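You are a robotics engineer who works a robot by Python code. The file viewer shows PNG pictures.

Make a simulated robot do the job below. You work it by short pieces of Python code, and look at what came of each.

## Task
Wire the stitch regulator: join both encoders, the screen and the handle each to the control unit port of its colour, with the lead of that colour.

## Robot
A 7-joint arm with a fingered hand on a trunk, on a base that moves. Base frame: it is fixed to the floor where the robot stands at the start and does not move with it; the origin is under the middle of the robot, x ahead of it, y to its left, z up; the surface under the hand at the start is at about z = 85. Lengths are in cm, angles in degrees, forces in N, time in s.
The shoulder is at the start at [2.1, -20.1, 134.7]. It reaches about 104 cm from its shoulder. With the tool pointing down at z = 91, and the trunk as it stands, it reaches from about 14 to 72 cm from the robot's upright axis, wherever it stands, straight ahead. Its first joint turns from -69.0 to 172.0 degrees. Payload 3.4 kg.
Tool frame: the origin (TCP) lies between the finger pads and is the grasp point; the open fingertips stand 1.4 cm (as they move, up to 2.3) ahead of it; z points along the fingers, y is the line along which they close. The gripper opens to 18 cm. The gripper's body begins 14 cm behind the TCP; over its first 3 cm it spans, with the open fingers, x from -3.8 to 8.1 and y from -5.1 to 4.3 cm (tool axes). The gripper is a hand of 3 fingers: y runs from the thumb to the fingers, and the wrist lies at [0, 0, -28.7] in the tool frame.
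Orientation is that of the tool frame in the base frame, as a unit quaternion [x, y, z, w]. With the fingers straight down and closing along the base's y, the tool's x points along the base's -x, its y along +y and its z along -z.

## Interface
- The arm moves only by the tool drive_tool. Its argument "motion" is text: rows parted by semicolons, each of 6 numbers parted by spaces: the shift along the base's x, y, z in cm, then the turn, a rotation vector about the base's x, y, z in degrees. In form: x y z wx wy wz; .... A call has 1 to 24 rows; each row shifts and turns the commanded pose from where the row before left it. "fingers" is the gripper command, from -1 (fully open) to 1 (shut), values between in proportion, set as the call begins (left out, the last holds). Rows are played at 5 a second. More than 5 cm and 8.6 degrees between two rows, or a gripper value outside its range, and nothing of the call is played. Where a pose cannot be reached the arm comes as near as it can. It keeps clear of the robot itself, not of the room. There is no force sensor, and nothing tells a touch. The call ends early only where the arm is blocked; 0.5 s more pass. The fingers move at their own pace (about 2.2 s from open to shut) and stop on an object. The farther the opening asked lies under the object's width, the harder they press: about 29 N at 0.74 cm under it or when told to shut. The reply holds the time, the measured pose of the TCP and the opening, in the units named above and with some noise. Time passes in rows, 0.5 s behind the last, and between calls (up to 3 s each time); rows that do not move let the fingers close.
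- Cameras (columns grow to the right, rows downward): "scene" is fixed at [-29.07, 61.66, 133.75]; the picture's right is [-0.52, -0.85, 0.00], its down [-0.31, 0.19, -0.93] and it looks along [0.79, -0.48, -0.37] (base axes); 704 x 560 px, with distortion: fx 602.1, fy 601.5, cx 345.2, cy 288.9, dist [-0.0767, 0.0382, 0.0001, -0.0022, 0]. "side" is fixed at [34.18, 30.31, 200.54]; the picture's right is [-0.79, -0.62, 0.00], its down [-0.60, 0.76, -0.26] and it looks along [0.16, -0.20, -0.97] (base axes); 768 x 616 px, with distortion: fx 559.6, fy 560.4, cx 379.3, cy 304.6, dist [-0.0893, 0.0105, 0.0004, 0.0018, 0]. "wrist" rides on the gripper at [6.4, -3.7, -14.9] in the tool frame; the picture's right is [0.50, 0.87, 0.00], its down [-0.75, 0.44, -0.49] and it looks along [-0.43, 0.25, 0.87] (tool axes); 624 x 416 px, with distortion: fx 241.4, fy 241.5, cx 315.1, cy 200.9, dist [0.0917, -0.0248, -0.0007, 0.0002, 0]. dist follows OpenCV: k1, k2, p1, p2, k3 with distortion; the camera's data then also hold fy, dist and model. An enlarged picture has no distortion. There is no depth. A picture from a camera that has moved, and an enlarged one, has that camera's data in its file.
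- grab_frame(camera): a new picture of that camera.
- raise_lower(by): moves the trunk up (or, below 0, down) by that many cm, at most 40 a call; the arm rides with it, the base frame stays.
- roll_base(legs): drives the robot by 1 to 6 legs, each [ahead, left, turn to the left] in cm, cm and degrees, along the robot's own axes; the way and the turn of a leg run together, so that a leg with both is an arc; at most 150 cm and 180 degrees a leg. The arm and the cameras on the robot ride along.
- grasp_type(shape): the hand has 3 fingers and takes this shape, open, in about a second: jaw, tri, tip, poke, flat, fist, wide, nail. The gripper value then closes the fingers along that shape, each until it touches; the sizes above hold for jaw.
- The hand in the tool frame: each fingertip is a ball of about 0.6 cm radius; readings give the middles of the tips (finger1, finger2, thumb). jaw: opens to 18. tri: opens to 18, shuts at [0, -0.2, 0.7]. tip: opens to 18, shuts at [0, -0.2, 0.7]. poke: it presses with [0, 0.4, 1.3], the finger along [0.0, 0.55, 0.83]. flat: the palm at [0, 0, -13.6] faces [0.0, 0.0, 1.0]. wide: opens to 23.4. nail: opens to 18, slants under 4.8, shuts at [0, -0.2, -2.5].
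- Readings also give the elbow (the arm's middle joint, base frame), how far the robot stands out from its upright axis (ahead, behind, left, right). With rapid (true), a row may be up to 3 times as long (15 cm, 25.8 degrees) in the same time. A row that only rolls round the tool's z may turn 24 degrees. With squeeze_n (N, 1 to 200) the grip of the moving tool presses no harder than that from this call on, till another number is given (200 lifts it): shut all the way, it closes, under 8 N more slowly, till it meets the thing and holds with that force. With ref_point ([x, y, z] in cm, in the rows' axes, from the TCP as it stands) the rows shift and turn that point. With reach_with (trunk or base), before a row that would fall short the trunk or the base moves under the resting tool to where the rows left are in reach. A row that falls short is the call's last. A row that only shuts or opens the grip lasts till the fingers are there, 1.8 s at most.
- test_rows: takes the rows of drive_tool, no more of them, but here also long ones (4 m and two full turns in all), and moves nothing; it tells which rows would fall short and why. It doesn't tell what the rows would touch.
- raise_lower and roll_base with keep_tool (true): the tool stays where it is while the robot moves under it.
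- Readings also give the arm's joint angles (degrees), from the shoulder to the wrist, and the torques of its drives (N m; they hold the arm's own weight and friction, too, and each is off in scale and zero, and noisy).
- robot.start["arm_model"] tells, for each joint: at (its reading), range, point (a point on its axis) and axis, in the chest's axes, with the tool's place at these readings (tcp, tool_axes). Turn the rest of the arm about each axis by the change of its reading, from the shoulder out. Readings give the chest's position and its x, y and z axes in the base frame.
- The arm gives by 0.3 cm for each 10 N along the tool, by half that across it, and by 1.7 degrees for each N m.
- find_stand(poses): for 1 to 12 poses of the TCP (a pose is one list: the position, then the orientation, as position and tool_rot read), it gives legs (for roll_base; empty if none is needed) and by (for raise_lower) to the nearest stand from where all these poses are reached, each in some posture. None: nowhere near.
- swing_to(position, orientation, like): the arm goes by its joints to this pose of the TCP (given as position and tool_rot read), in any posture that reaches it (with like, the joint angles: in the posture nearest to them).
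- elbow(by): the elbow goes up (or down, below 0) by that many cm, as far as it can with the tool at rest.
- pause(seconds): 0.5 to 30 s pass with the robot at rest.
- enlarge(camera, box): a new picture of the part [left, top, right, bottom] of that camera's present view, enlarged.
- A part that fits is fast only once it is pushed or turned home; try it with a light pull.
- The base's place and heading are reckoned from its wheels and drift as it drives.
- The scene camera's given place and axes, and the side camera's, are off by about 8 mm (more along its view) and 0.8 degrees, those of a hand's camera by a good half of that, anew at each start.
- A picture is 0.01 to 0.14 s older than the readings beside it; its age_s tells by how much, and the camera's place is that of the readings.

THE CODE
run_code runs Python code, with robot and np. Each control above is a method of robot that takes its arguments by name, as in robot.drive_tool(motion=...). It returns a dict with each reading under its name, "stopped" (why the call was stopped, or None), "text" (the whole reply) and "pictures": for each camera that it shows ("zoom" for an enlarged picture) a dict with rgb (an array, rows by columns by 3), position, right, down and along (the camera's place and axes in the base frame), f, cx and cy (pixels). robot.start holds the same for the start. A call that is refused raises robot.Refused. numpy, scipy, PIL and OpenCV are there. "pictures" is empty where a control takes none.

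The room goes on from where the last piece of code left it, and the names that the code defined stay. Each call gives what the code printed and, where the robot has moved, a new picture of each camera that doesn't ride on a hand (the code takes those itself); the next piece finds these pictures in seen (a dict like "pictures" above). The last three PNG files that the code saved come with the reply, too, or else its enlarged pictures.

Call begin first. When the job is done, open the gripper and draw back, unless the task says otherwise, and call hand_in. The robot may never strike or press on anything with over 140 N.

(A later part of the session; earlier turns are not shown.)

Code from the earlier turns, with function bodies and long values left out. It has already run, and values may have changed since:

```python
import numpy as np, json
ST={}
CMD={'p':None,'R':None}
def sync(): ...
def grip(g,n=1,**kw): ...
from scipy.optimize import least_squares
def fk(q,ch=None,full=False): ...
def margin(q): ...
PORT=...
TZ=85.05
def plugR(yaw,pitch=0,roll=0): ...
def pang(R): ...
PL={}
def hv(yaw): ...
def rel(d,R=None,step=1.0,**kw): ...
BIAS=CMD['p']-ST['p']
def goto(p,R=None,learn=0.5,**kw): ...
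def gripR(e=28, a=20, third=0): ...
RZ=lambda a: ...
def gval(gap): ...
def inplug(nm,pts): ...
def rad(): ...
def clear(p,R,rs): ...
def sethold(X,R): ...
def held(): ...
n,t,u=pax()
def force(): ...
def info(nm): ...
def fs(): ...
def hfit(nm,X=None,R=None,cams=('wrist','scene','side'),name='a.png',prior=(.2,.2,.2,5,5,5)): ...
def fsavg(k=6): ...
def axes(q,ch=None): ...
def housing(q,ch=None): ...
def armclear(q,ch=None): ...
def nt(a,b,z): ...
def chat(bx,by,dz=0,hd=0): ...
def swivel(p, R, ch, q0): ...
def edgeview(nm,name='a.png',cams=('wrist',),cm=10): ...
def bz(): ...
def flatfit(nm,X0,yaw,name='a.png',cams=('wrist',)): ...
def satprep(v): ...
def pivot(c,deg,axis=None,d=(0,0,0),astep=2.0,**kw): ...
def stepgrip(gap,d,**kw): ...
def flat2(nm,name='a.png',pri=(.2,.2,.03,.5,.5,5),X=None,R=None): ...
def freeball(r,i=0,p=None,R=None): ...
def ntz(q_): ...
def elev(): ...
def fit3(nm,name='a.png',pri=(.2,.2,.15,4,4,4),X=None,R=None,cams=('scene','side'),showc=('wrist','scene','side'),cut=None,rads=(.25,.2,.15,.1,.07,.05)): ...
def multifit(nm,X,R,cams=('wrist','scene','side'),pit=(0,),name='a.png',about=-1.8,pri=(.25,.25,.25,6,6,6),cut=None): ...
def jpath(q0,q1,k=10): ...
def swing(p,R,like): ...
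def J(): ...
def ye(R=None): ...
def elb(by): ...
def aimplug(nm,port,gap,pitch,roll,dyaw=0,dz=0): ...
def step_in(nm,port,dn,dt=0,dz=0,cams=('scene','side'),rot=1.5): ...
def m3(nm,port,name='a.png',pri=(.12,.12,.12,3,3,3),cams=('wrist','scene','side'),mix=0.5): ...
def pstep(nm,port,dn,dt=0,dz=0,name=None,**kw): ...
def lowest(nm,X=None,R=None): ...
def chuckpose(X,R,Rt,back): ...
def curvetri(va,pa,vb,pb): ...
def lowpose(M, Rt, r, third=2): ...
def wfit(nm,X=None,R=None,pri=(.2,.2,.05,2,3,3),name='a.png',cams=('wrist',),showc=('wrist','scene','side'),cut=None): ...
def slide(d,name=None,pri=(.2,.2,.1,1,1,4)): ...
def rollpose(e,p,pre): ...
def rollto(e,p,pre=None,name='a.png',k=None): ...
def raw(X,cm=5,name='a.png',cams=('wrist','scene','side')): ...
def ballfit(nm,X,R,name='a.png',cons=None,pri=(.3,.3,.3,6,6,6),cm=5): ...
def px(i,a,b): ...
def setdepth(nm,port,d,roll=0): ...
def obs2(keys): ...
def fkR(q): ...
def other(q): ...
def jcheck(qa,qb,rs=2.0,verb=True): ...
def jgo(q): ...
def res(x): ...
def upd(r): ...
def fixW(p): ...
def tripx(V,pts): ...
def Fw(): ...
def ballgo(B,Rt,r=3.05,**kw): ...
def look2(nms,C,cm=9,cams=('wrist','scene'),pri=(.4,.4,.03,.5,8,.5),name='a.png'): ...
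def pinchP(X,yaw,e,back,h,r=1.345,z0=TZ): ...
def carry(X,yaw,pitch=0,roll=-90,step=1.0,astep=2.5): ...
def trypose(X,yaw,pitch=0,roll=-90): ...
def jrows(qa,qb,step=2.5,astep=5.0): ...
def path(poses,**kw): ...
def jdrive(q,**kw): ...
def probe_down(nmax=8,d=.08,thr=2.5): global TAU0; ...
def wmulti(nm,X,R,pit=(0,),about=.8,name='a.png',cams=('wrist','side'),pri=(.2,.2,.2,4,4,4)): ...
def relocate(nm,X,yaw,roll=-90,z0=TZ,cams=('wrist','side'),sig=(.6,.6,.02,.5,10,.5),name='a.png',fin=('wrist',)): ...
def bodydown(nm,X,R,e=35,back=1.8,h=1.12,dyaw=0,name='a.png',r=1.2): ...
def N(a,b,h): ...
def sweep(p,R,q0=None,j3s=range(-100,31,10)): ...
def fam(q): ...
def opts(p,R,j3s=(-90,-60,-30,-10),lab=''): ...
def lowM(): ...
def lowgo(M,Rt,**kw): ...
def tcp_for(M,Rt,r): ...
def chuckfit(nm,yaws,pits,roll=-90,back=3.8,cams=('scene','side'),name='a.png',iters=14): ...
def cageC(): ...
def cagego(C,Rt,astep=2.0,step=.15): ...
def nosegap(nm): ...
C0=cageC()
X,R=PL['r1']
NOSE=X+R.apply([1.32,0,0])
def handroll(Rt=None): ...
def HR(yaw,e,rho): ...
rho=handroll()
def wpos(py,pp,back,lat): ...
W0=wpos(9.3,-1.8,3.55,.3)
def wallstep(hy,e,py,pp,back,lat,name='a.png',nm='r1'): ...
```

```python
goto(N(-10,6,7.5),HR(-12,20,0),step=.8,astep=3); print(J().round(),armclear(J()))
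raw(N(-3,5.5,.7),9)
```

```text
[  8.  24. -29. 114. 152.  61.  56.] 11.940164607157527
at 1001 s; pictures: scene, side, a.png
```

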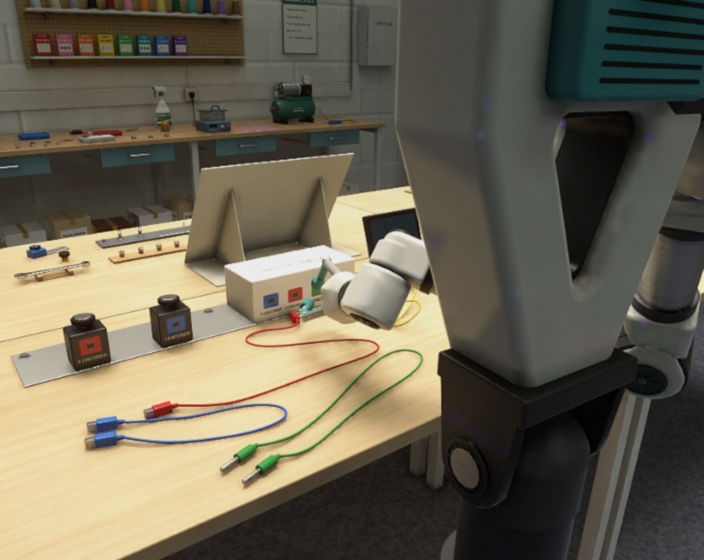

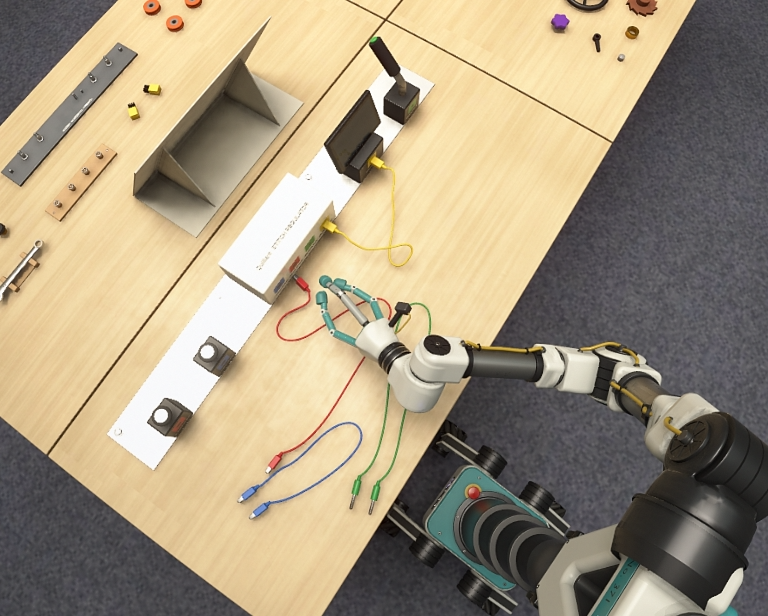

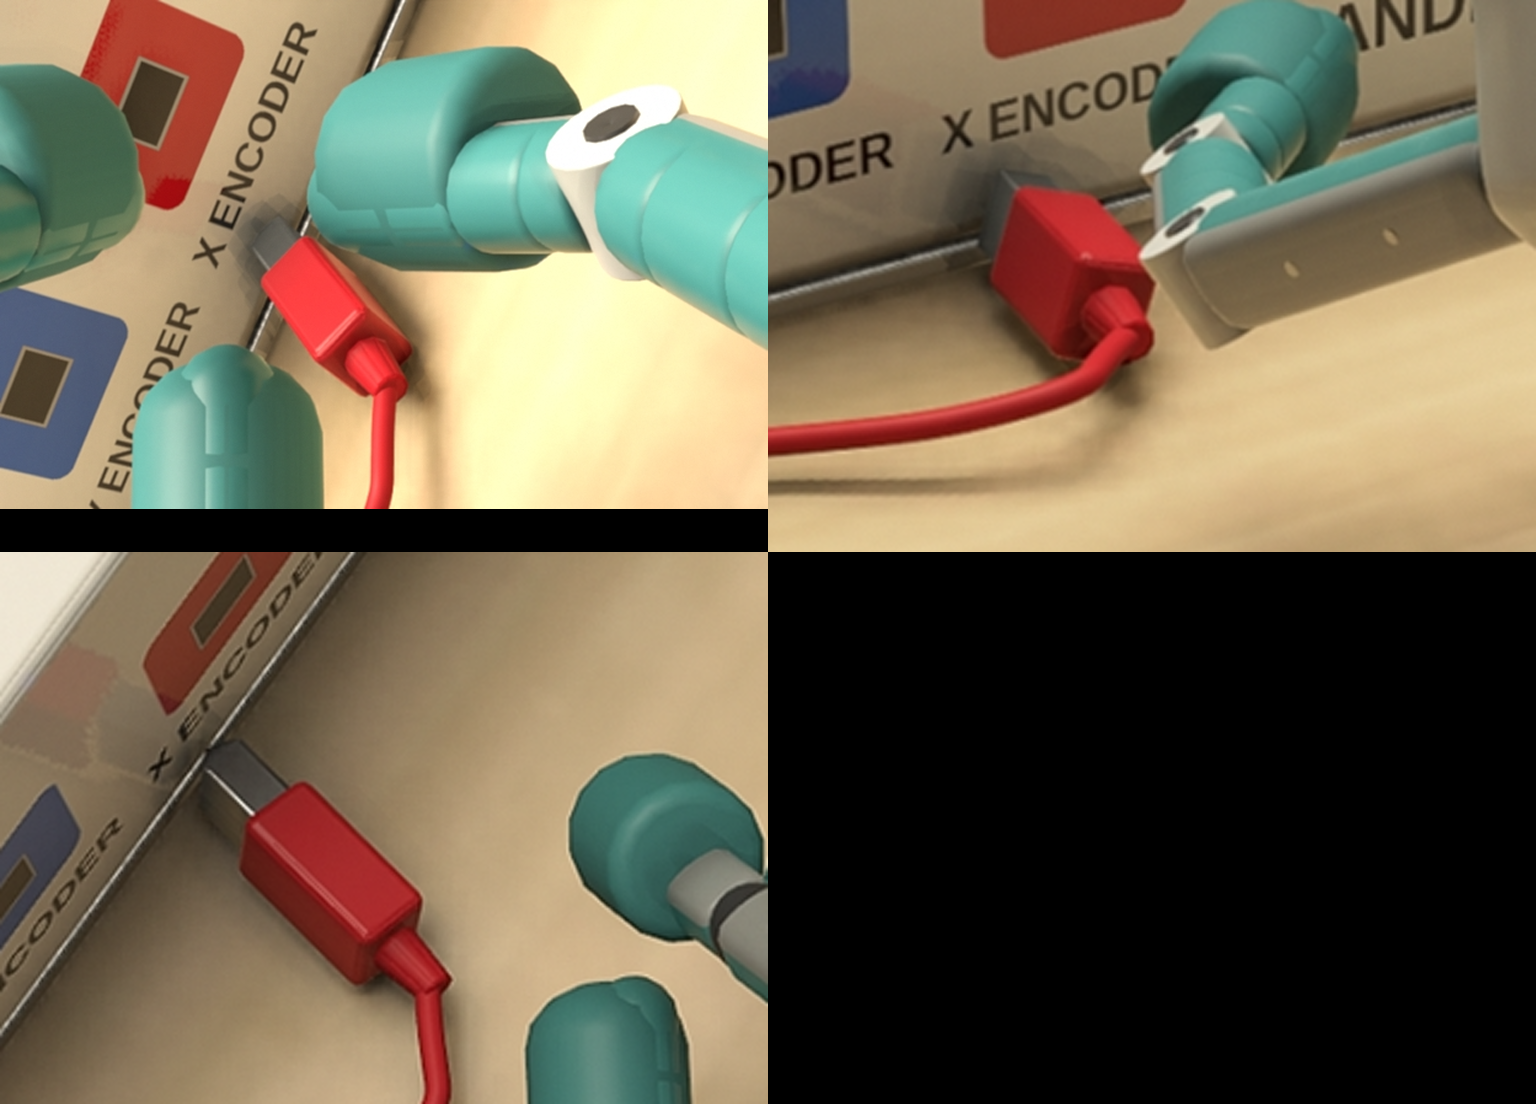

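```python
X,R=relocate('r1',N(-1.4,6.3,.8),-6,cams=('wrist','side','scene'),sig=(.4,.4,.05,3,6,6),fin=('wrist','side','scene'))
X,R=wfit('r1',X,R,pri=(.2,.2,.1,4,4,4),cams=('wrist','side','scene'))
def TR(e,a,third=0,pre=0): return gripR(e,a,third)*RZ(pre)
Rp=RZ(pang(R)[0])*TR(25,13); print('pick',ye(Rp),handroll(Rp)); opts(X-n*2.2,Rp,j3s=(-50,-30,-15),lab='pick')
Rel=plugR(0,0,-90).inv()*TR(25,13); Ri=plugR(5,-2,0)*Rel; print('ins',ye(Ri),handroll(Ri))
for k_ in ('cu_red','cu_blue','encY','encX'):
    opts(PORT[k_]-n*3.6,Ri,j3s=(-50,-30,-15,0),lab=k_)
print(clear(PORT['cu_red']-n*3.6,Ri,1.15))
```

```text
front [-1.61  6.5   1.11] ypr [ -6.7  -3.2 -72.6] n [92, 128, 73] | balls [[-8.3, -5.84, -2.15], [-7.97, -4.93, 0.64], [-7.38, -7.93, -0.04]] h [6.51 6.45 9.07]
front [-1.63  6.5   1.15] ypr [ -6.7  -3.  -72.8] n [93, 132, 42] | balls [[-8.26, -5.83, -2.16], [-7.93, -4.92, 0.63], [-7.33, -7.91, -0.06]] h [6.51 6.45 9.07]
pick [-19.7  25. ] -120.0
-- pick
  F [ 29  24 -50  92 155  69 -44] m9 c7.9 | N [-25 -69 136] m36 c14.3 [ 19.  -5. 105.]
  F [ 17  14 -30  93 148  61 -60] m16 c7.6 | N [-32 -61 120] m37 c13.5 [ 13.   0. 100.]
  F [ 10   3 -15  94 143  51 -74] m21 c7.5 | N [-37 -51 106] m26 c12.6 [10.  7. 98.]
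ins [30.8 13.6] -23.5
-- cu_red
  none -50
  F [  12   34  -30   93 -121   11  -48] m43 c9.2 | N [ 59 -11 132] m40 c5.7 [  9. -12. 104.]
  F [   8   24  -15   93 -114   24  -65] m47 c10.5 | N [ 66 -24 115] m47 c5.4 [  8.  -7. 101.]
  F [   9   14    0   71  -86   35 -111] m37 c0.5 | N [ 94 -35  69] m37 c-6.3 [ 9. -1. 99.]
-- cu_blue
  none -50
  F [  12   27  -30   76  -55   11 -121] m50 c0.5 | N [125 -11  59] m39 c-6.3 [ 10.  -8. 102.]
  F [   7   16  -15   95 -127   25  -60] m37 c10.1 | N [ 53 -25 120] m39 c5.5 [ 7. -2. 99.]
  F [   8    9    0   74  -94   33 -107] m32 c0.5 | N [ 86 -33  73] m32 c-6.3 [ 8.  2. 98.]
-- encY
  F [ 27  24 -50  88 172  18  22] m-8 c5.5 | N [  -8  -18 -158] m14 c10.8 [ 18.  -5. 104.]
  F [  15   12  -30   77 -133   10  -54] m31 c3.1 | N [ 47 -10 126] m35 c-1.0 [12.  2. 99.]
  F [   8   -1  -15   75 -114   17  -91] m22 c0.5 | N [ 66 -17  89] m22 c-5.9 [ 8. 10. 98.]
  F [   5  -25    0   92 -148   37  -83] m-2 c11.8 | N [ 32 -37  97] m-2 c5.7 [  6.  24. 101.]
-- encX
  F [ 27   5 -50  79 159  24  22] m5 c5.5 | N [ -21  -24 -158] m14 c10.8 [ 19.   7. 102.]
  F [  17   -5  -30   73 -173   13  -26] m-9 c6.6 | N [  7 -13 154] m18 c6.1 [13. 13. 99.]
  F [   9  -18  -15   65 -122   10  -98] m5 c0.5 | N [ 58 -10  82] m5 c-6.2 [  9.  21. 100.]
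  F [   6  -40    0   80 -156   26  -91] m-17 c12.4 | N [ 24 -26  89] m-17 c6.0 [  6.  33. 106.]
balls [3.64 2.87 4.79] knuckles [ 4.73  0.64 10.82] cam 11.4 wrist 3.3
at 1001 s; pictures: a.png
```

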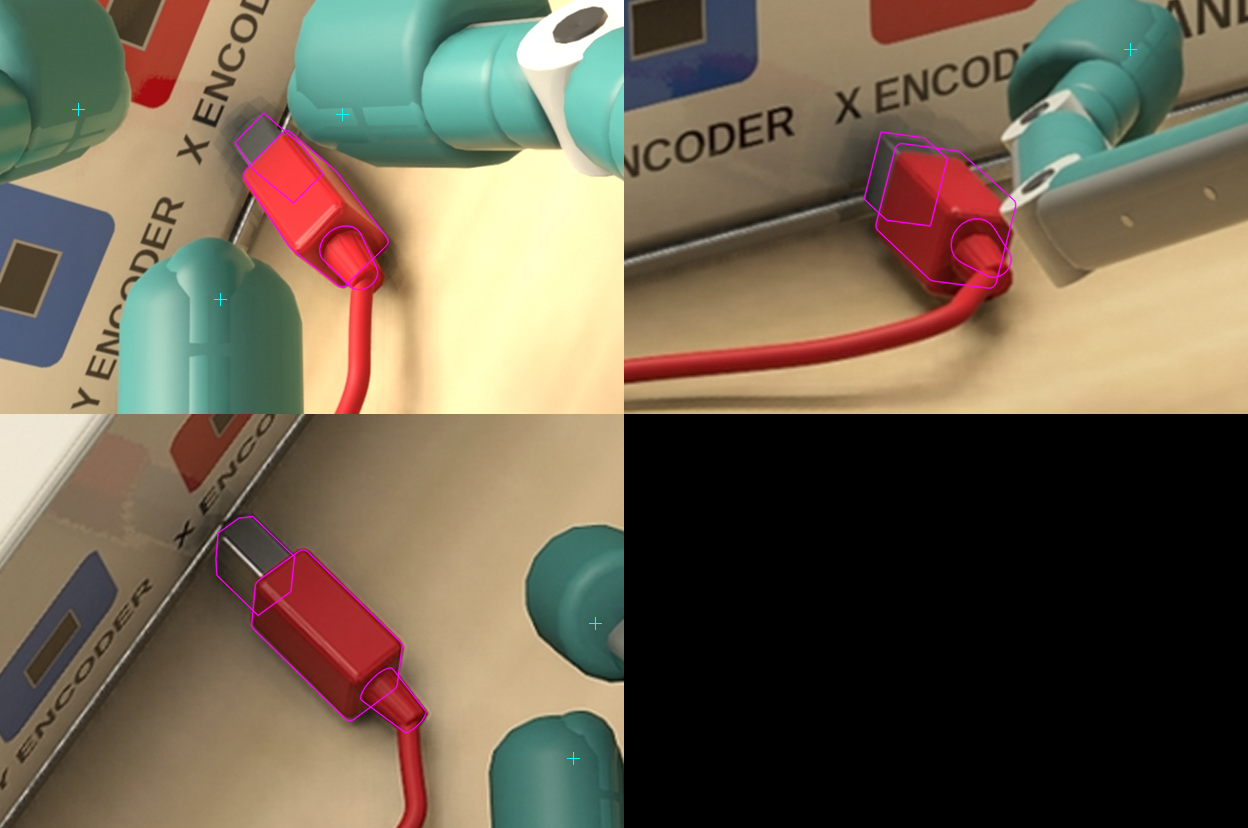

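```python
X,R=wmulti('r1',N(-1.5,6.5,1.0),plugR(-6.7,0,-73),pit=(0,4,8),about=0,cams=('wrist','scene','side'),pri=(.2,.2,.2,3,3,3))
for q in ([9,14,0,71,-86,35,-111],[8,24,-15,93,-114,24,-65]):
    p_,R_=fkR(q); print(p_-(PORT['cu_red']-n*3.6),(R_*Ri.inv()).as_rotvec(degrees=True))
```

```text
0 [ -6.6  -2.7 -72.9] 229
   4 [ -6.8  -2.4 -72.8] 231
   8 [ -6.7  -2.7 -72.8] 231
front [-1.63  6.5   1.16] ypr [ -6.7  -2.7 -72.8] low 0.26 balls [[-8.24, -5.87, -2.15], [-7.91, -4.96, 0.64], [-7.29, -7.95, -0.05]] toolz [ 0.95  0.26 -0.18]
[-0.017  0.173 -0.115] [-0.241  0.018  0.312]
[-3.352  9.651  8.069] [0.32  0.593 0.016]
at 1001 s; pictures: a.png
```

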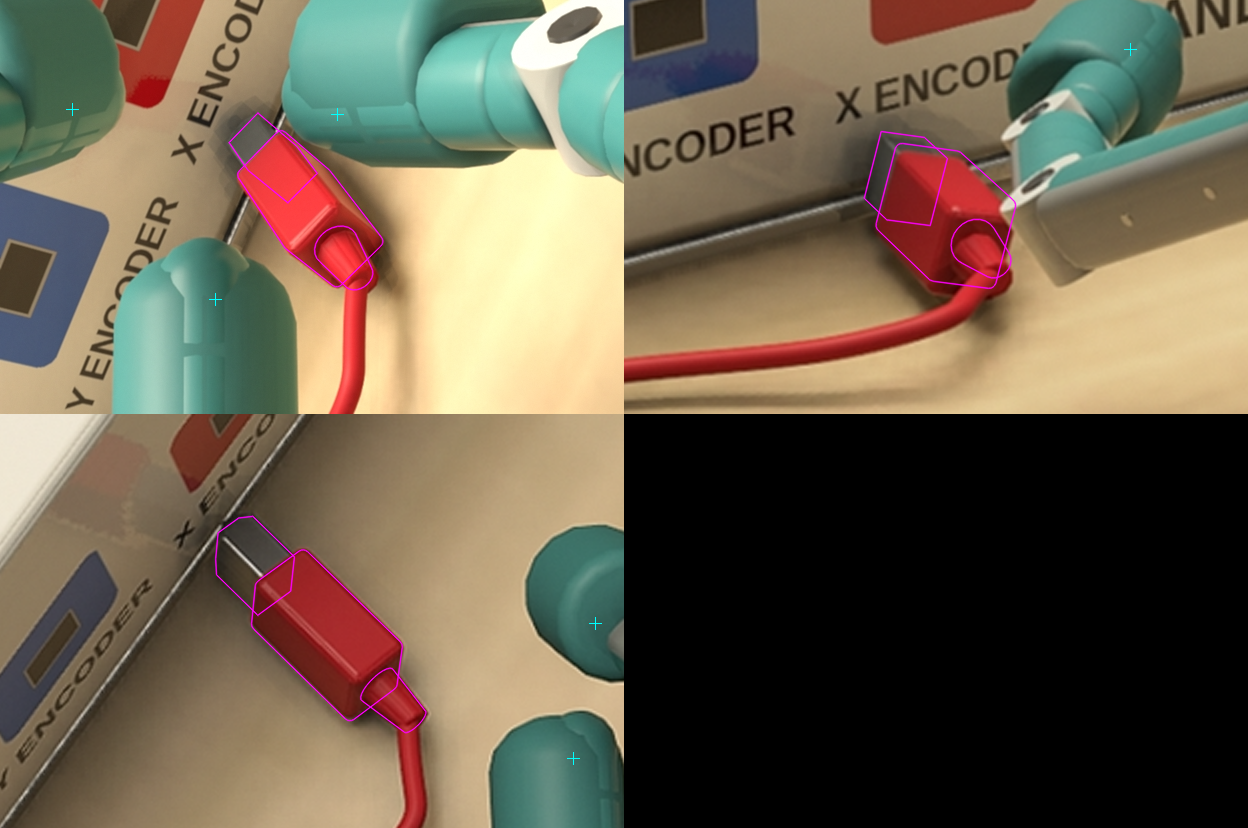

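```python
def opts(p,R,j3s=(-60,-40,-20,-5),lab='',fams='FN'):
    print('--',lab)
    for a in j3s:
        out_=[]
        for j5,j6 in ((130,45),(80,-40),(-20,-60),(-130,50)):
            for j7 in (0,120,-120):
                def f(x):
                    qq=np.r_[x[:2],a,x[2:]]; pp,Rr=fkR(qq); return np.r_[pp-p,(Rr*R.inv()).as_rotvec(degrees=True)*.3]
                s=least_squares(f,np.array([20,15,95,j5,j6,j7],float),max_nfev=25); q=np.r_[s.x[:2],a,s.x[2:]]; q[4:]=(q[4:]+180)%360-180
                if s.cost<.005 and 0<q[3]<150:
                    if not any(np.abs(q-o).max()<5 for o in out_): out_.append(q)
                    break
        for q in out_:
            c=armclear(q)
            if c>1: print('  ',q.round().astype(int),'m%.0f c%.1f'%(margin(q),c),fk(q,None,full=True)[2][3].round())
def pinch2(X,yaw,e,a,back,h,r=1.2,third=0,z0=TZ):
    Rt=RZ(yaw)*gripR(e,a,third); M=np.r_[(X-hv(yaw)*back)[:2],z0+h]; return lowpose(M,Rt,r,third),Rt
X,R=wfit('r1',X,R,pri=(.2,.2,.2,3,3,3),cams=('side','scene'),name=None)
P,Rt=pinch2(X,-6.7,25,13,2.05,1.1)
goto(N(-9,7,9),HR(-17,24,0),step=1,astep=3)
goto(N(-8,7,8),HR(-19.7,25,-60),step=1,astep=7); goto(P+u*3.5-n*1,Rt,step=1,astep=6); print(J().round(),armclear(J()))
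goto(P+u*1.8,Rt,step=.5)
X,R=wfit('r1',X,R,pri=(.2,.2,.1,3,3,3)); print(fs())
```

```text
front [-1.53  6.44  1.01] ypr [ -6.4  -0.  -72.6] n [137, 83] | balls [[-8.12, -6.35, -1.9], [-7.78, -5.42, 0.88], [-7.05, -8.38, 0.18]] h [6.51 6.45 9.07]
[ 33.  27. -54.  99. 159.  77. -44.] 12.201435274240794
front [-1.43  6.45  0.96] ypr [ -6.8   0.5 -72. ] n [82] | balls [[-0.97, -3.83, 0.98], [-2.32, -2.01, -0.91], [-1.73, -0.99, 1.99]] h [4.9  2.58 2.51]
r [1.75 1.72 1.83] s [ 0.03 -0.08  0.02] z [0.71 0.76 0.69] gap 2.33
at 1008 s; pictures: scene, side, a.png
```

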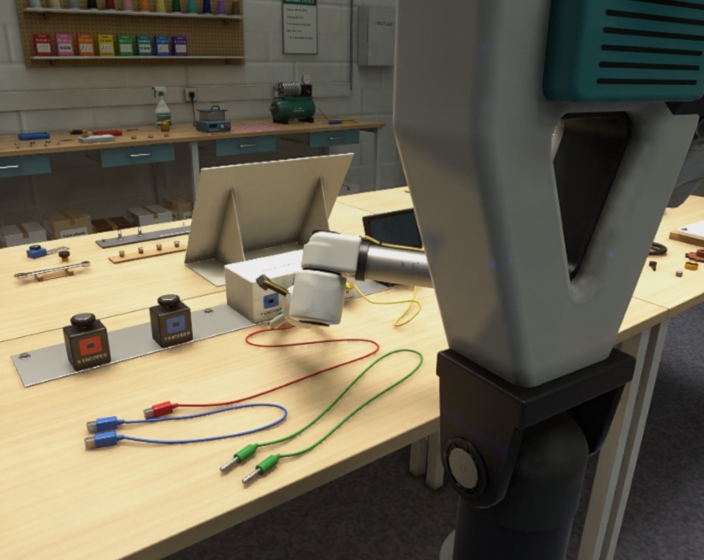

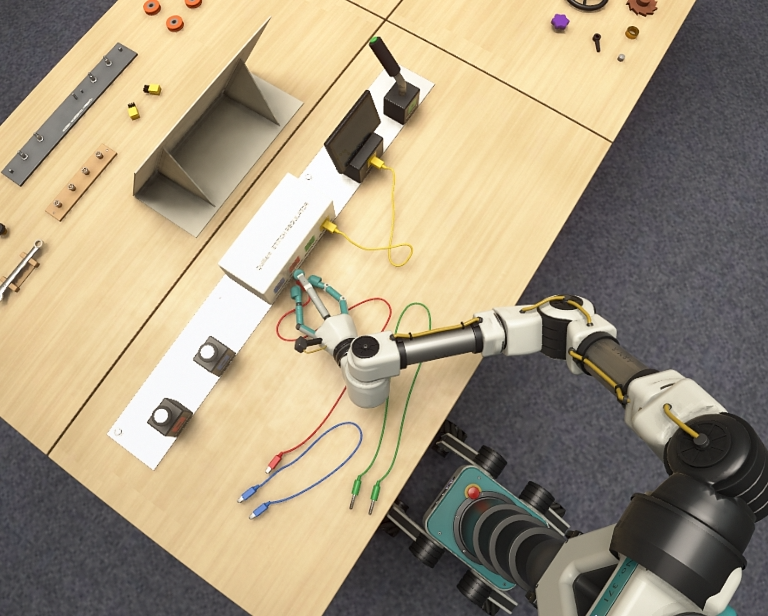

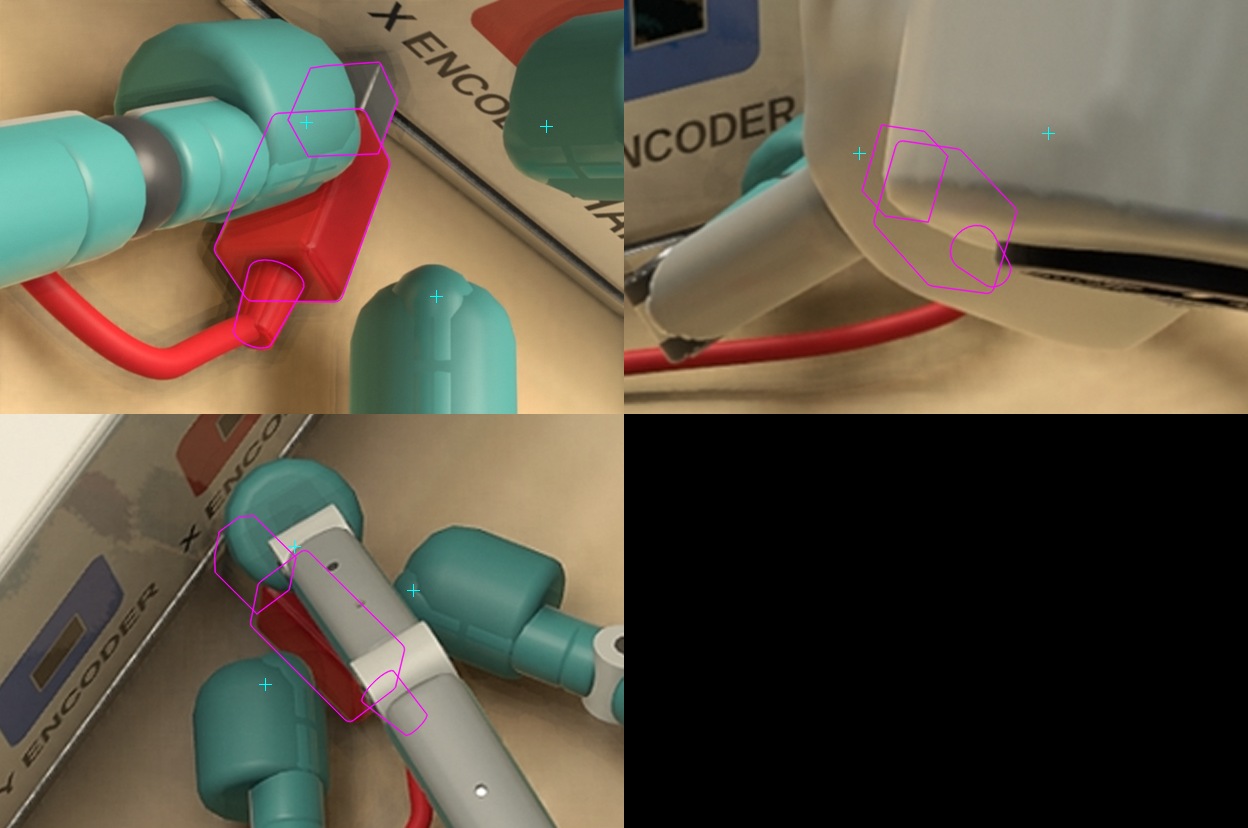

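```python
yw=pang(R)[0]; P,Rt=pinch2(X,yw,25,13,2.05,1.1); P=P-np.cross(u,hv(yw))*.05
goto(P+u*.7,Rt,step=.3); X,R=wfit('r1',X,R,pri=(.15,.15,.05,2,2,3),name=None)
TAU0=np.array(ST['r']['joint torques'])
P,Rt=pinch2(X,yw,25,13,2.05,1.1); P=P-np.cross(u,hv(yw))*.05
goto(P,Rt,step=.15); X,R=wfit('r1',X,R,pri=(.15,.15,.05,2,2,3)); print(fs(),force(),clear(ST['p'],ST['R'],rad()))
```

```text
front [-1.51  6.43  1.  ] ypr [ -6.9   0.3 -72.6] n [88] | balls [[-1.18, -2.97, 0.65], [-2.53, -1.12, -1.22], [-1.94, -0.14, 1.69]] h [4.02 1.69 1.63]
front [-1.36  6.61  0.98] ypr [ -6.4   0.7 -78. ] n [98] | balls [[-1.23, -2.18, 0.01], [-2.59, -0.18, -1.67], [-1.98, 0.53, 1.31]] h [3.1  0.77 0.71]
r [1.75 1.72 1.83] s [ 0.03 -0.08  0.02] z [0.71 0.76 0.69] gap 2.33 [ 3.3  0.7 -2.6] balls [2.51 0.13 0.09] knuckles [9.85 1.12 1.13] cam 9.2 wrist 5.9
at 1010 s; pictures: scene, side, a.png
```

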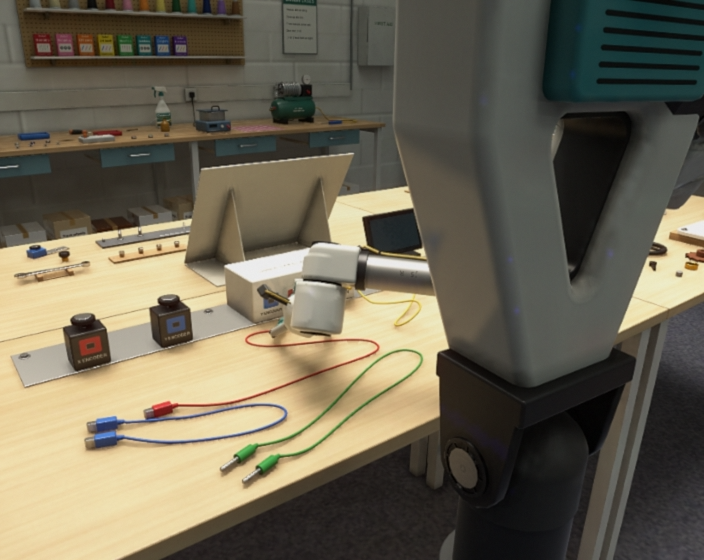

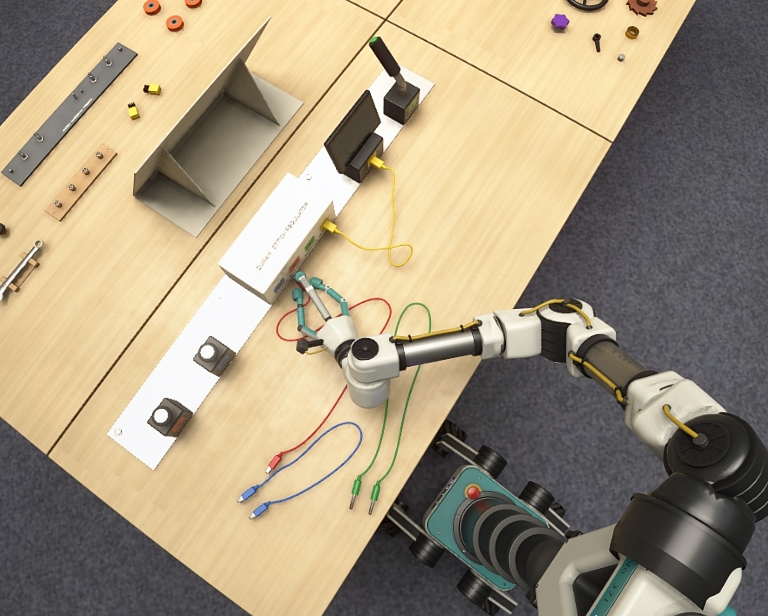

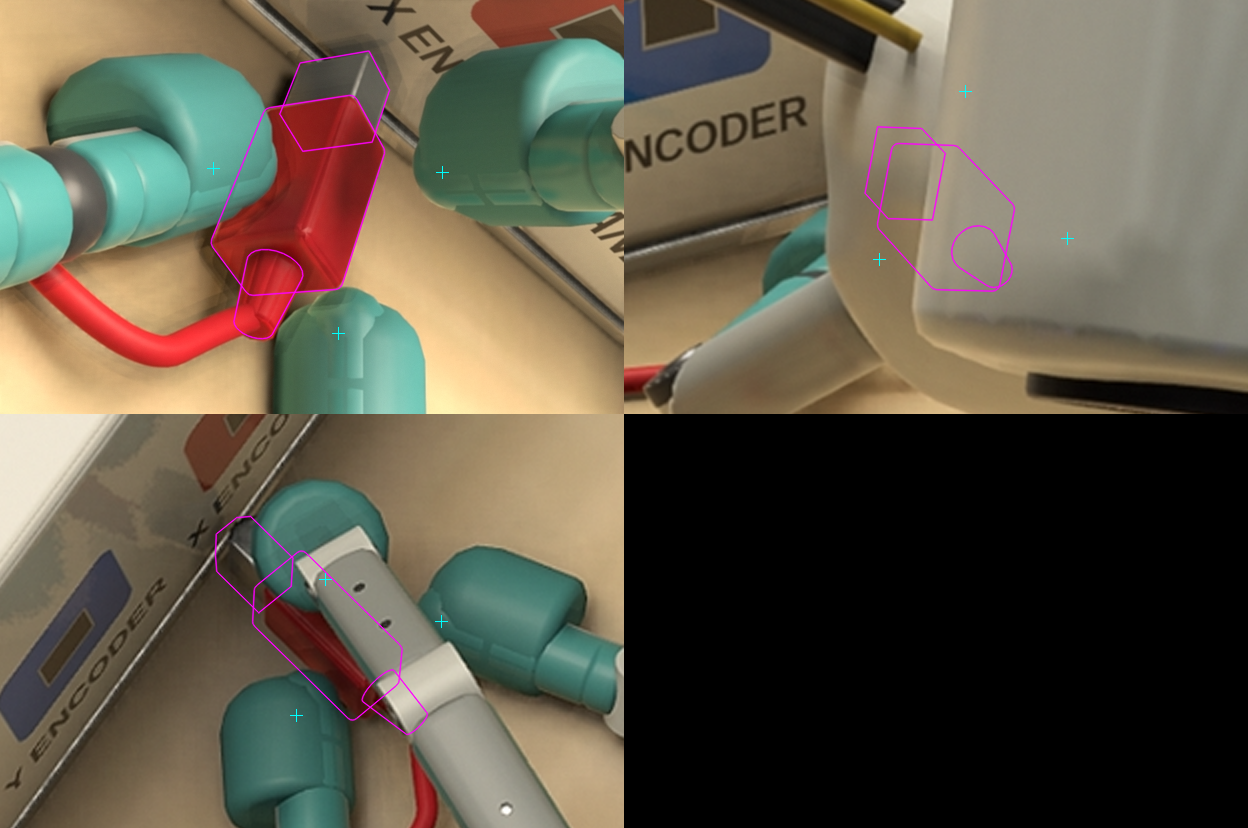

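```python
rel(u*.08,step=.1); rel(hv(yw)*.15+np.cross(u,hv(yw))*.15,step=.1)
grip(gval(1.0),6,squeeze_n=5); print(fs())
X,R=wfit('r1',X,plugR(-6.5,0,-85),pri=(.2,.2,.1,5,5,5),name='b.png')
grip(gval(0.5),5,squeeze_n=10); print(fs())
X,R=wfit('r1',X,R,pri=(.2,.2,.1,5,5,5)); print(force(), R.inv().apply(ST['R'].apply([0,0,1])))
```

```text
gap 1.09 tips [[0.69, 0.43, 0.64], [-0.78, 0.69, 0.64], [-0.04, -1.3, 0.76]] pos [np.float64(67.98730188292566), np.float64(12.994973731497915), np.float64(87.06218419034485)]
r [0.81 1.02 1.3 ] s [ 0.03 -0.21 -0.04] z [0.64 0.64 0.76] gap 1.09
front [-1.42  6.19  0.87] ypr [-11.3  -8.  -94. ] n [38] | balls [[-1.69, -1.39, -0.09], [-2.15, -0.21, -0.89], [-1.83, -0.03, 1.21]] h [2.48 1.44 1.07]
gap 1.08 tips [[0.49, 0.44, 0.53], [-0.76, 0.75, 0.75], [0.07, -1.12, 0.67]] pos [np.float64(67.98730188292566), np.float64(13.004973731497914), np.float64(87.06218419034485)]
r [0.64 1.03 1.12] s [ 0.14 -0.27  0.07] z [0.53 0.75 0.67] gap 1.08
front [-1.5   6.21  0.87] ypr [-11.   -9.1 -94.2] n [44] | balls [[-1.8, -1.23, -0.15], [-1.97, -0.19, -0.93], [-1.8, -0.21, 1.11]] h [2.37 1.44 1.28]
[ 4.5  0.6 -2.2] [ 0.952  0.281 -0.118]
at 1015 s; pictures: scene, side, b.png, a.png
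```

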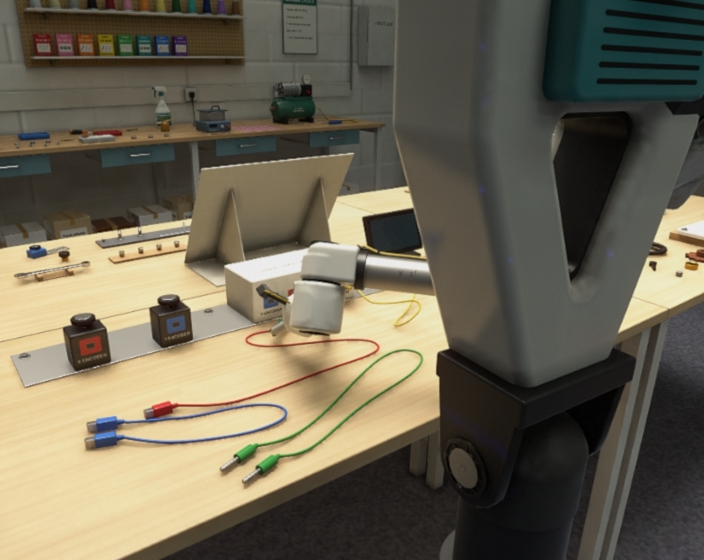

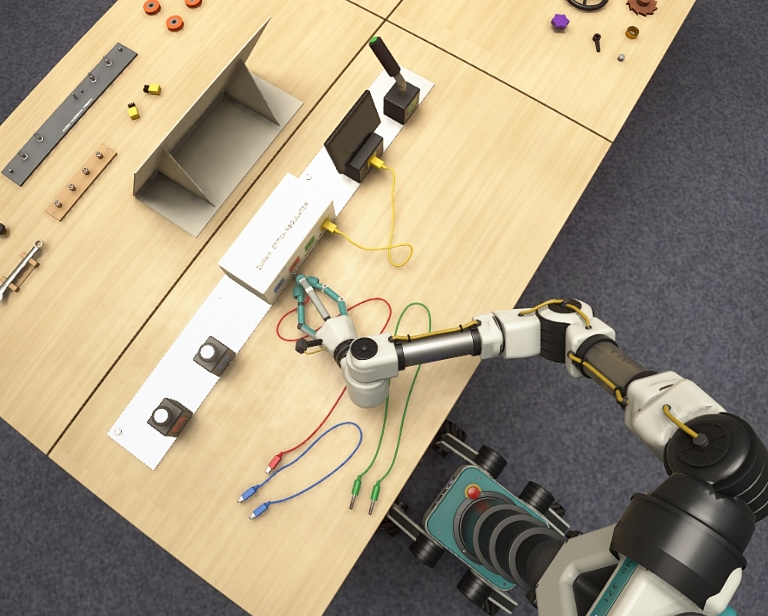

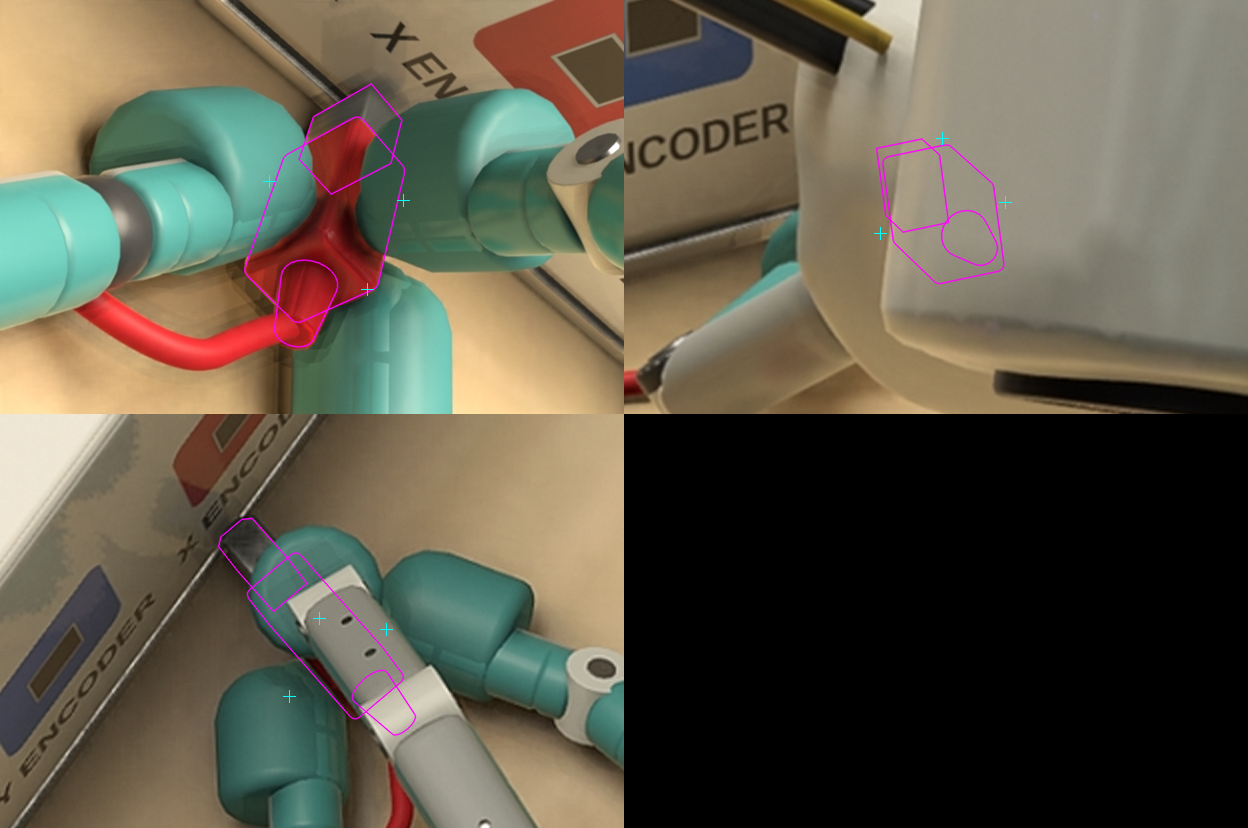

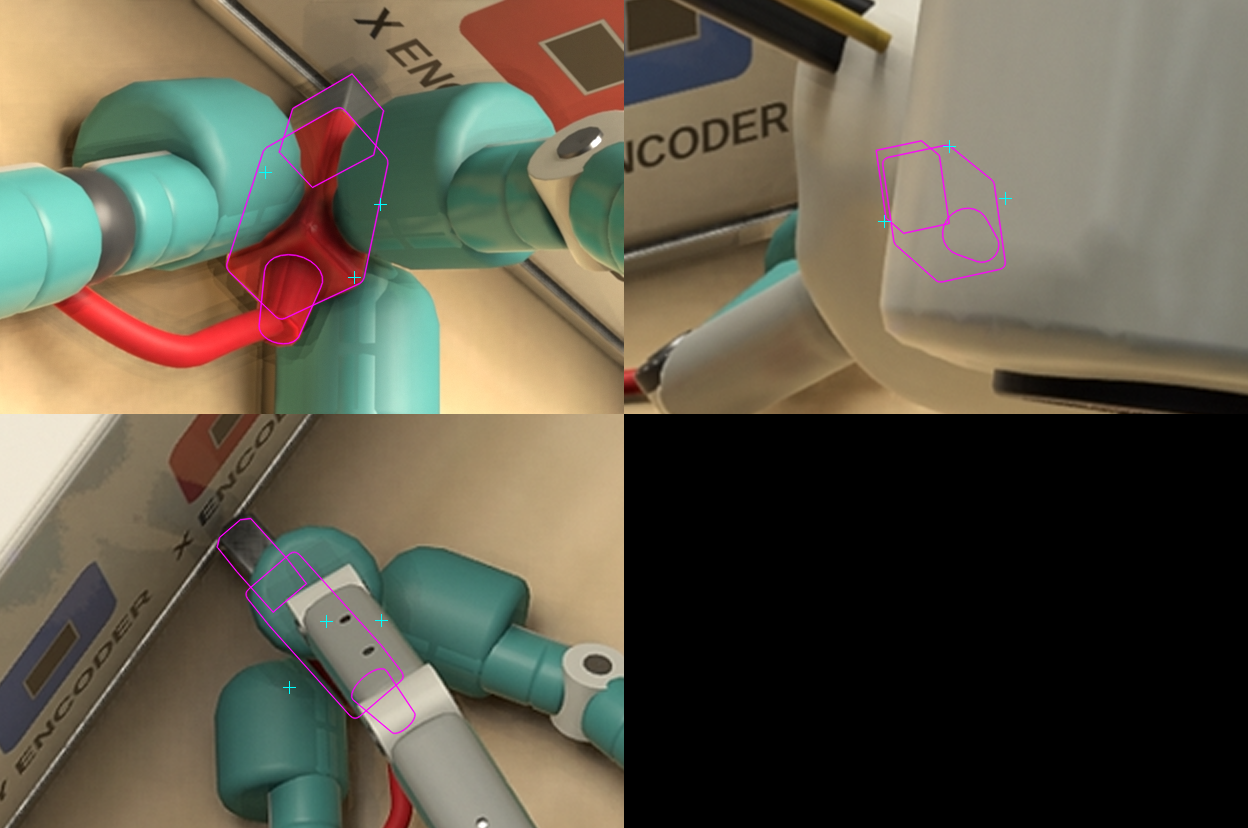

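```python
sethold(X,R)
def relax(nm):
    X,R=PL[nm]; z=R.inv().apply(ST['R'].apply([0,0,1])); return 'tool vs plug: toward W %.1f, toward T %.1f'%(np.degrees(np.arcsin(z[1])),np.degrees(np.arcsin(z[2])))
rel(-n*.3+u*1.0,step=.2); X,R=held(); X,R=wfit('r1',X,R,pri=(.15,.15,.15,4,4,4),name=None); print(relax('r1'),fs()); sethold(X,R)
robot.pause(seconds=2); X,R=wfit('r1',X,R,pri=(.15,.15,.15,4,4,4)); print(relax('r1'),fs()); sethold(X,R)
```

```text
front [-1.84  6.19  2.03] ypr [-11.2  -9.3 -93.9] n [46] | balls [[-1.84, -1.22, -0.03], [-2.0, -0.19, -0.82], [-1.84, -0.19, 1.22]] h [3.52 2.59 2.43]
tool vs plug: toward W 16.1, toward T -6.6 r [0.64 1.03 1.12] s [ 0.14 -0.27  0.07] z [0.53 0.75 0.67] gap 1.08
front [-1.81  6.15  2.  ] ypr [-11.2  -9.3 -93.6] n [49] | balls [[-1.88, -1.24, 0.0], [-2.04, -0.22, -0.79], [-1.88, -0.21, 1.25]] h [3.52 2.59 2.43]
tool vs plug: toward W 16.0, toward T -6.7 r [0.64 1.03 1.12] s [ 0.14 -0.27  0.07] z [0.53 0.75 0.67] gap 1.08
at 1018 s; pictures: scene, side, a.png
```

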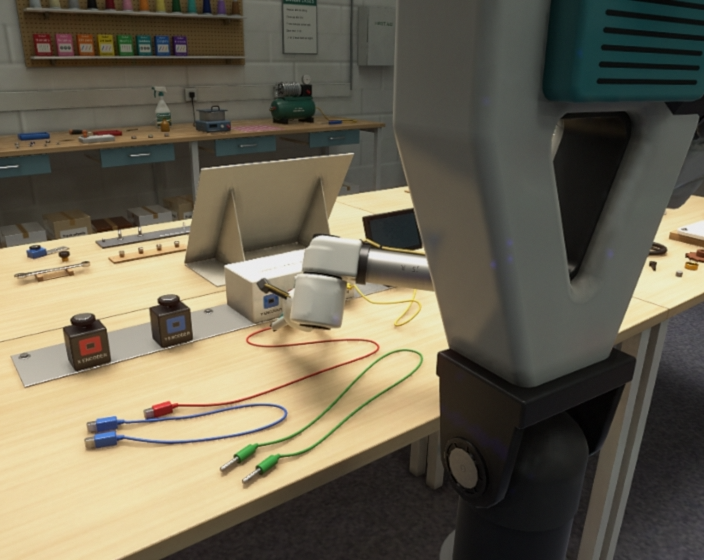

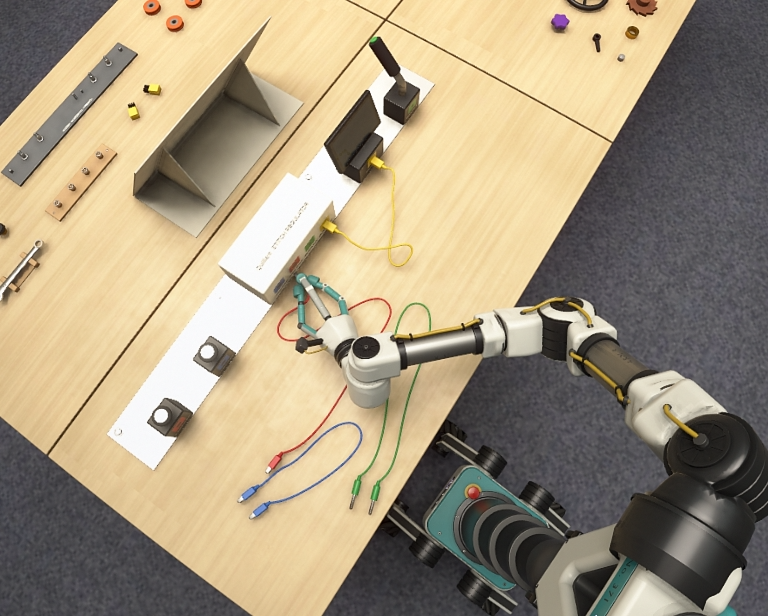

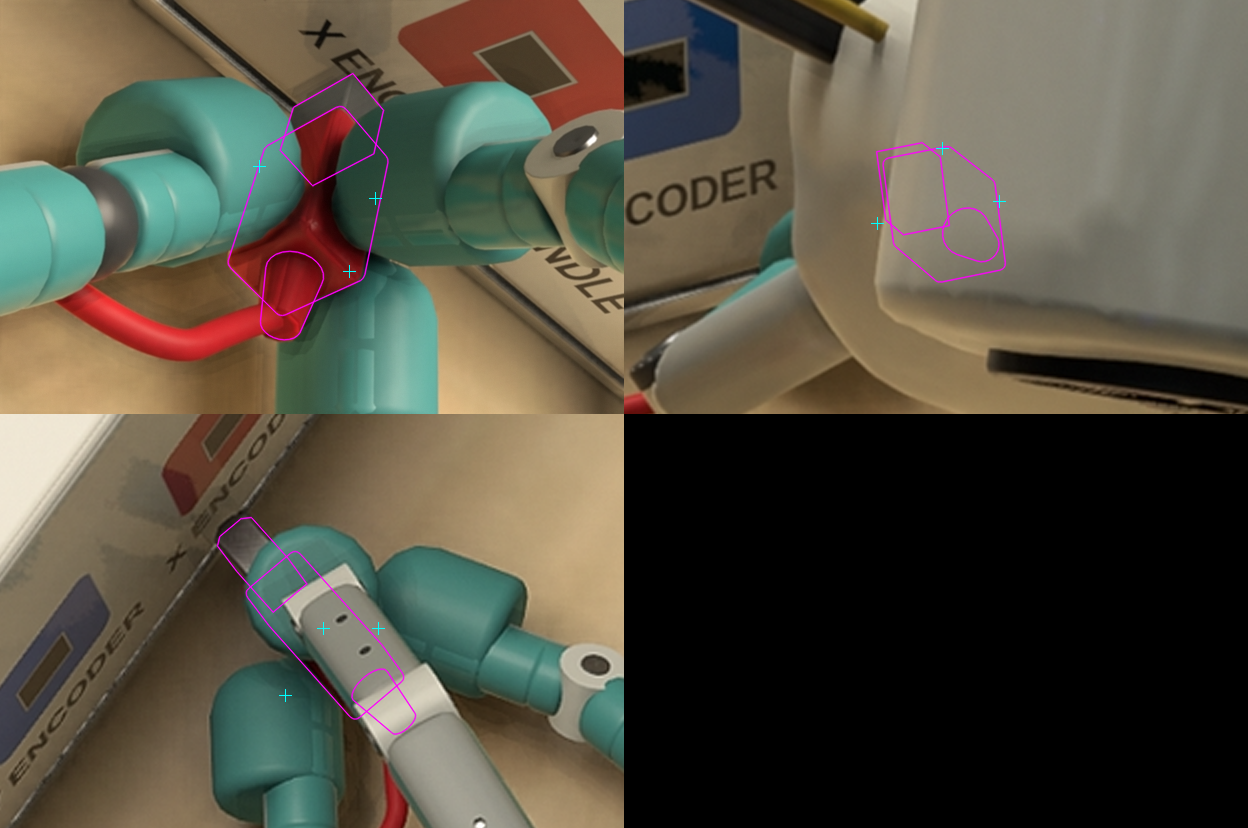

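```python
trypose(N(-1.9,7.4,1.9),4,0); carry(N(-1.9,7.4,1.9),4,0,-90,step=.4,astep=2); print(clear(ST['p'],ST['R'],rad()))
X,R=held(); X,R=wfit('r1',X,R,pri=(.1,.1,.1,2,2,2),name=None); sethold(X,R); print(nosegap('r1'))
rel(n*(nosegap('r1')-.3),step=.1); TAU0=np.array(ST['r']['joint torques']); c0=CMD['p'].copy(); p0=ST['p'].copy()
for i in range(6):
    rel(n*.15,step=.075); X,R=held(); X,R=wfit('r1',X,R,pri=(.1,.1,.1,2,2,2),name=None); sethold(X,R); F=force()
    print('   cmd %.2f moved %.2f'%((CMD['p']-c0)@n,(ST['p']-p0)@n),F,relax('r1'),fs())
    if F[0]>12: break
X,R=wfit('r1',X,R,pri=(.1,.1,.1,2,2,2))
```

```text
every row is in reach
fingertips at the last pose, as now bent (base frame): [[67.7, 13.1, 88.3], [67.5, 12.2, 87.3], [67.5, 14.3, 87.1]]
[ 19.  30. -43.  98. 148.  47. -42.] err 0.00 marg 16 elbow [ 13.  -9. 103.] wrist [40. 15. 96.] cam [54.3 20.3 95.9]
[ 28.  34. -56.  99. 149.  54. -34.] r [0.64 1.03 1.12] s [-0.03 -0.27  0.07] z [0.6  0.75 0.67] gap 1.08 c 6.0
balls [2.61 1.4  1.53] knuckles [9.44 0.59 1.47] cam 8.6 wrist 2.7
front [-2.02  7.32  2.18] ypr [  -0.9   -0.5 -100.6] n [30] | balls [[-1.72, -1.04, -0.15], [-1.88, 0.14, -0.9], [-1.89, -0.22, 1.11]] h [3.24 2.22 2.2 ]
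0.6663110211788705
front [-1.47  7.39  2.05] ypr [  -1.3   -1.8 -100.8] n [30] | balls [[-1.66, -0.91, -0.19], [-1.79, 0.27, -0.95], [-1.81, -0.1, 1.06]] h [3.04 2.02 2.  ]
   cmd 0.15 moved 0.29 [ 2.   0.  -0.7] tool vs plug: toward W 14.3, toward T 0.8 r [0.64 1.03 1.12] s [-0.03 -0.27  0.07] z [0.6  0.75 0.67] gap 1.08
front [-1.48  7.57  2.  ] ypr [  2.5  -2.2 -92.4] n [37] | balls [[-1.7, -1.1, -0.01], [-1.83, 0.07, -0.86], [-1.72, -0.0, 1.19]] h [3.17 2.04 2.02]
   cmd 0.30 moved 0.30 [2.5 0.6 0.8] tool vs plug: toward W 14.2, toward T -4.8 r [0.75 1.03 1.12] s [ 0.03 -0.27  0.07] z [0.52 0.75 0.67] gap 1.09
front [-1.46  7.54  1.97] ypr [  2.8  -1.7 -90.9] n [38] | balls [[-1.73, -0.96, 0.08], [-1.81, 0.01, -0.84], [-1.66, 0.01, 1.12]] h [2.98 2.03 1.99]
   cmd 0.45 moved 0.35 [ 7.5  1.5 -2.3] tool vs plug: toward W 14.5, toward T -5.5 r [0.55 1.03 1.05] s [ 0.01 -0.27  0.03] z [0.5  0.75 0.71] gap 1.10
front [-1.49  7.6   2.01] ypr [  1.8  -1.5 -91.9] n [25] | balls [[-1.74, -1.04, -0.05], [-1.81, -0.06, -0.96], [-1.69, -0.09, 1.0]] h [3.1  2.15 2.11]
   cmd 0.60 moved 0.30 [ 5.8  0.2 -0.3] tool vs plug: toward W 14.8, toward T -4.2 r [0.55 1.03 1.05] s [ 0.01 -0.27  0.03] z [0.5  0.75 0.71] gap 1.13
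front [-1.39  7.62  2.06] ypr [  1.1  -1.9 -93.1] n [20] | balls [[-1.8, -1.0, -0.08], [-1.85, -0.0, -0.97], [-1.76, -0.08, 0.99]] h [3.13 2.18 2.15]
   cmd 0.75 moved 0.35 [12.3  1.7 -2.3] tool vs plug: toward W 14.4, toward T -3.3 r [0.55 1.03 1.05] s [ 0.01 -0.27  0.03] z [0.5  0.75 0.71] gap 1.15
front [-1.38  7.63  2.05] ypr [  2.1  -2.  -91.6] n [31] | balls [[-1.81, -1.02, -0.04], [-1.88, -0.04, -0.96], [-1.75, -0.07, 1.0]] h [3.13 2.18 2.15]
at 1026 s; pictures: scene, side, a.png
```

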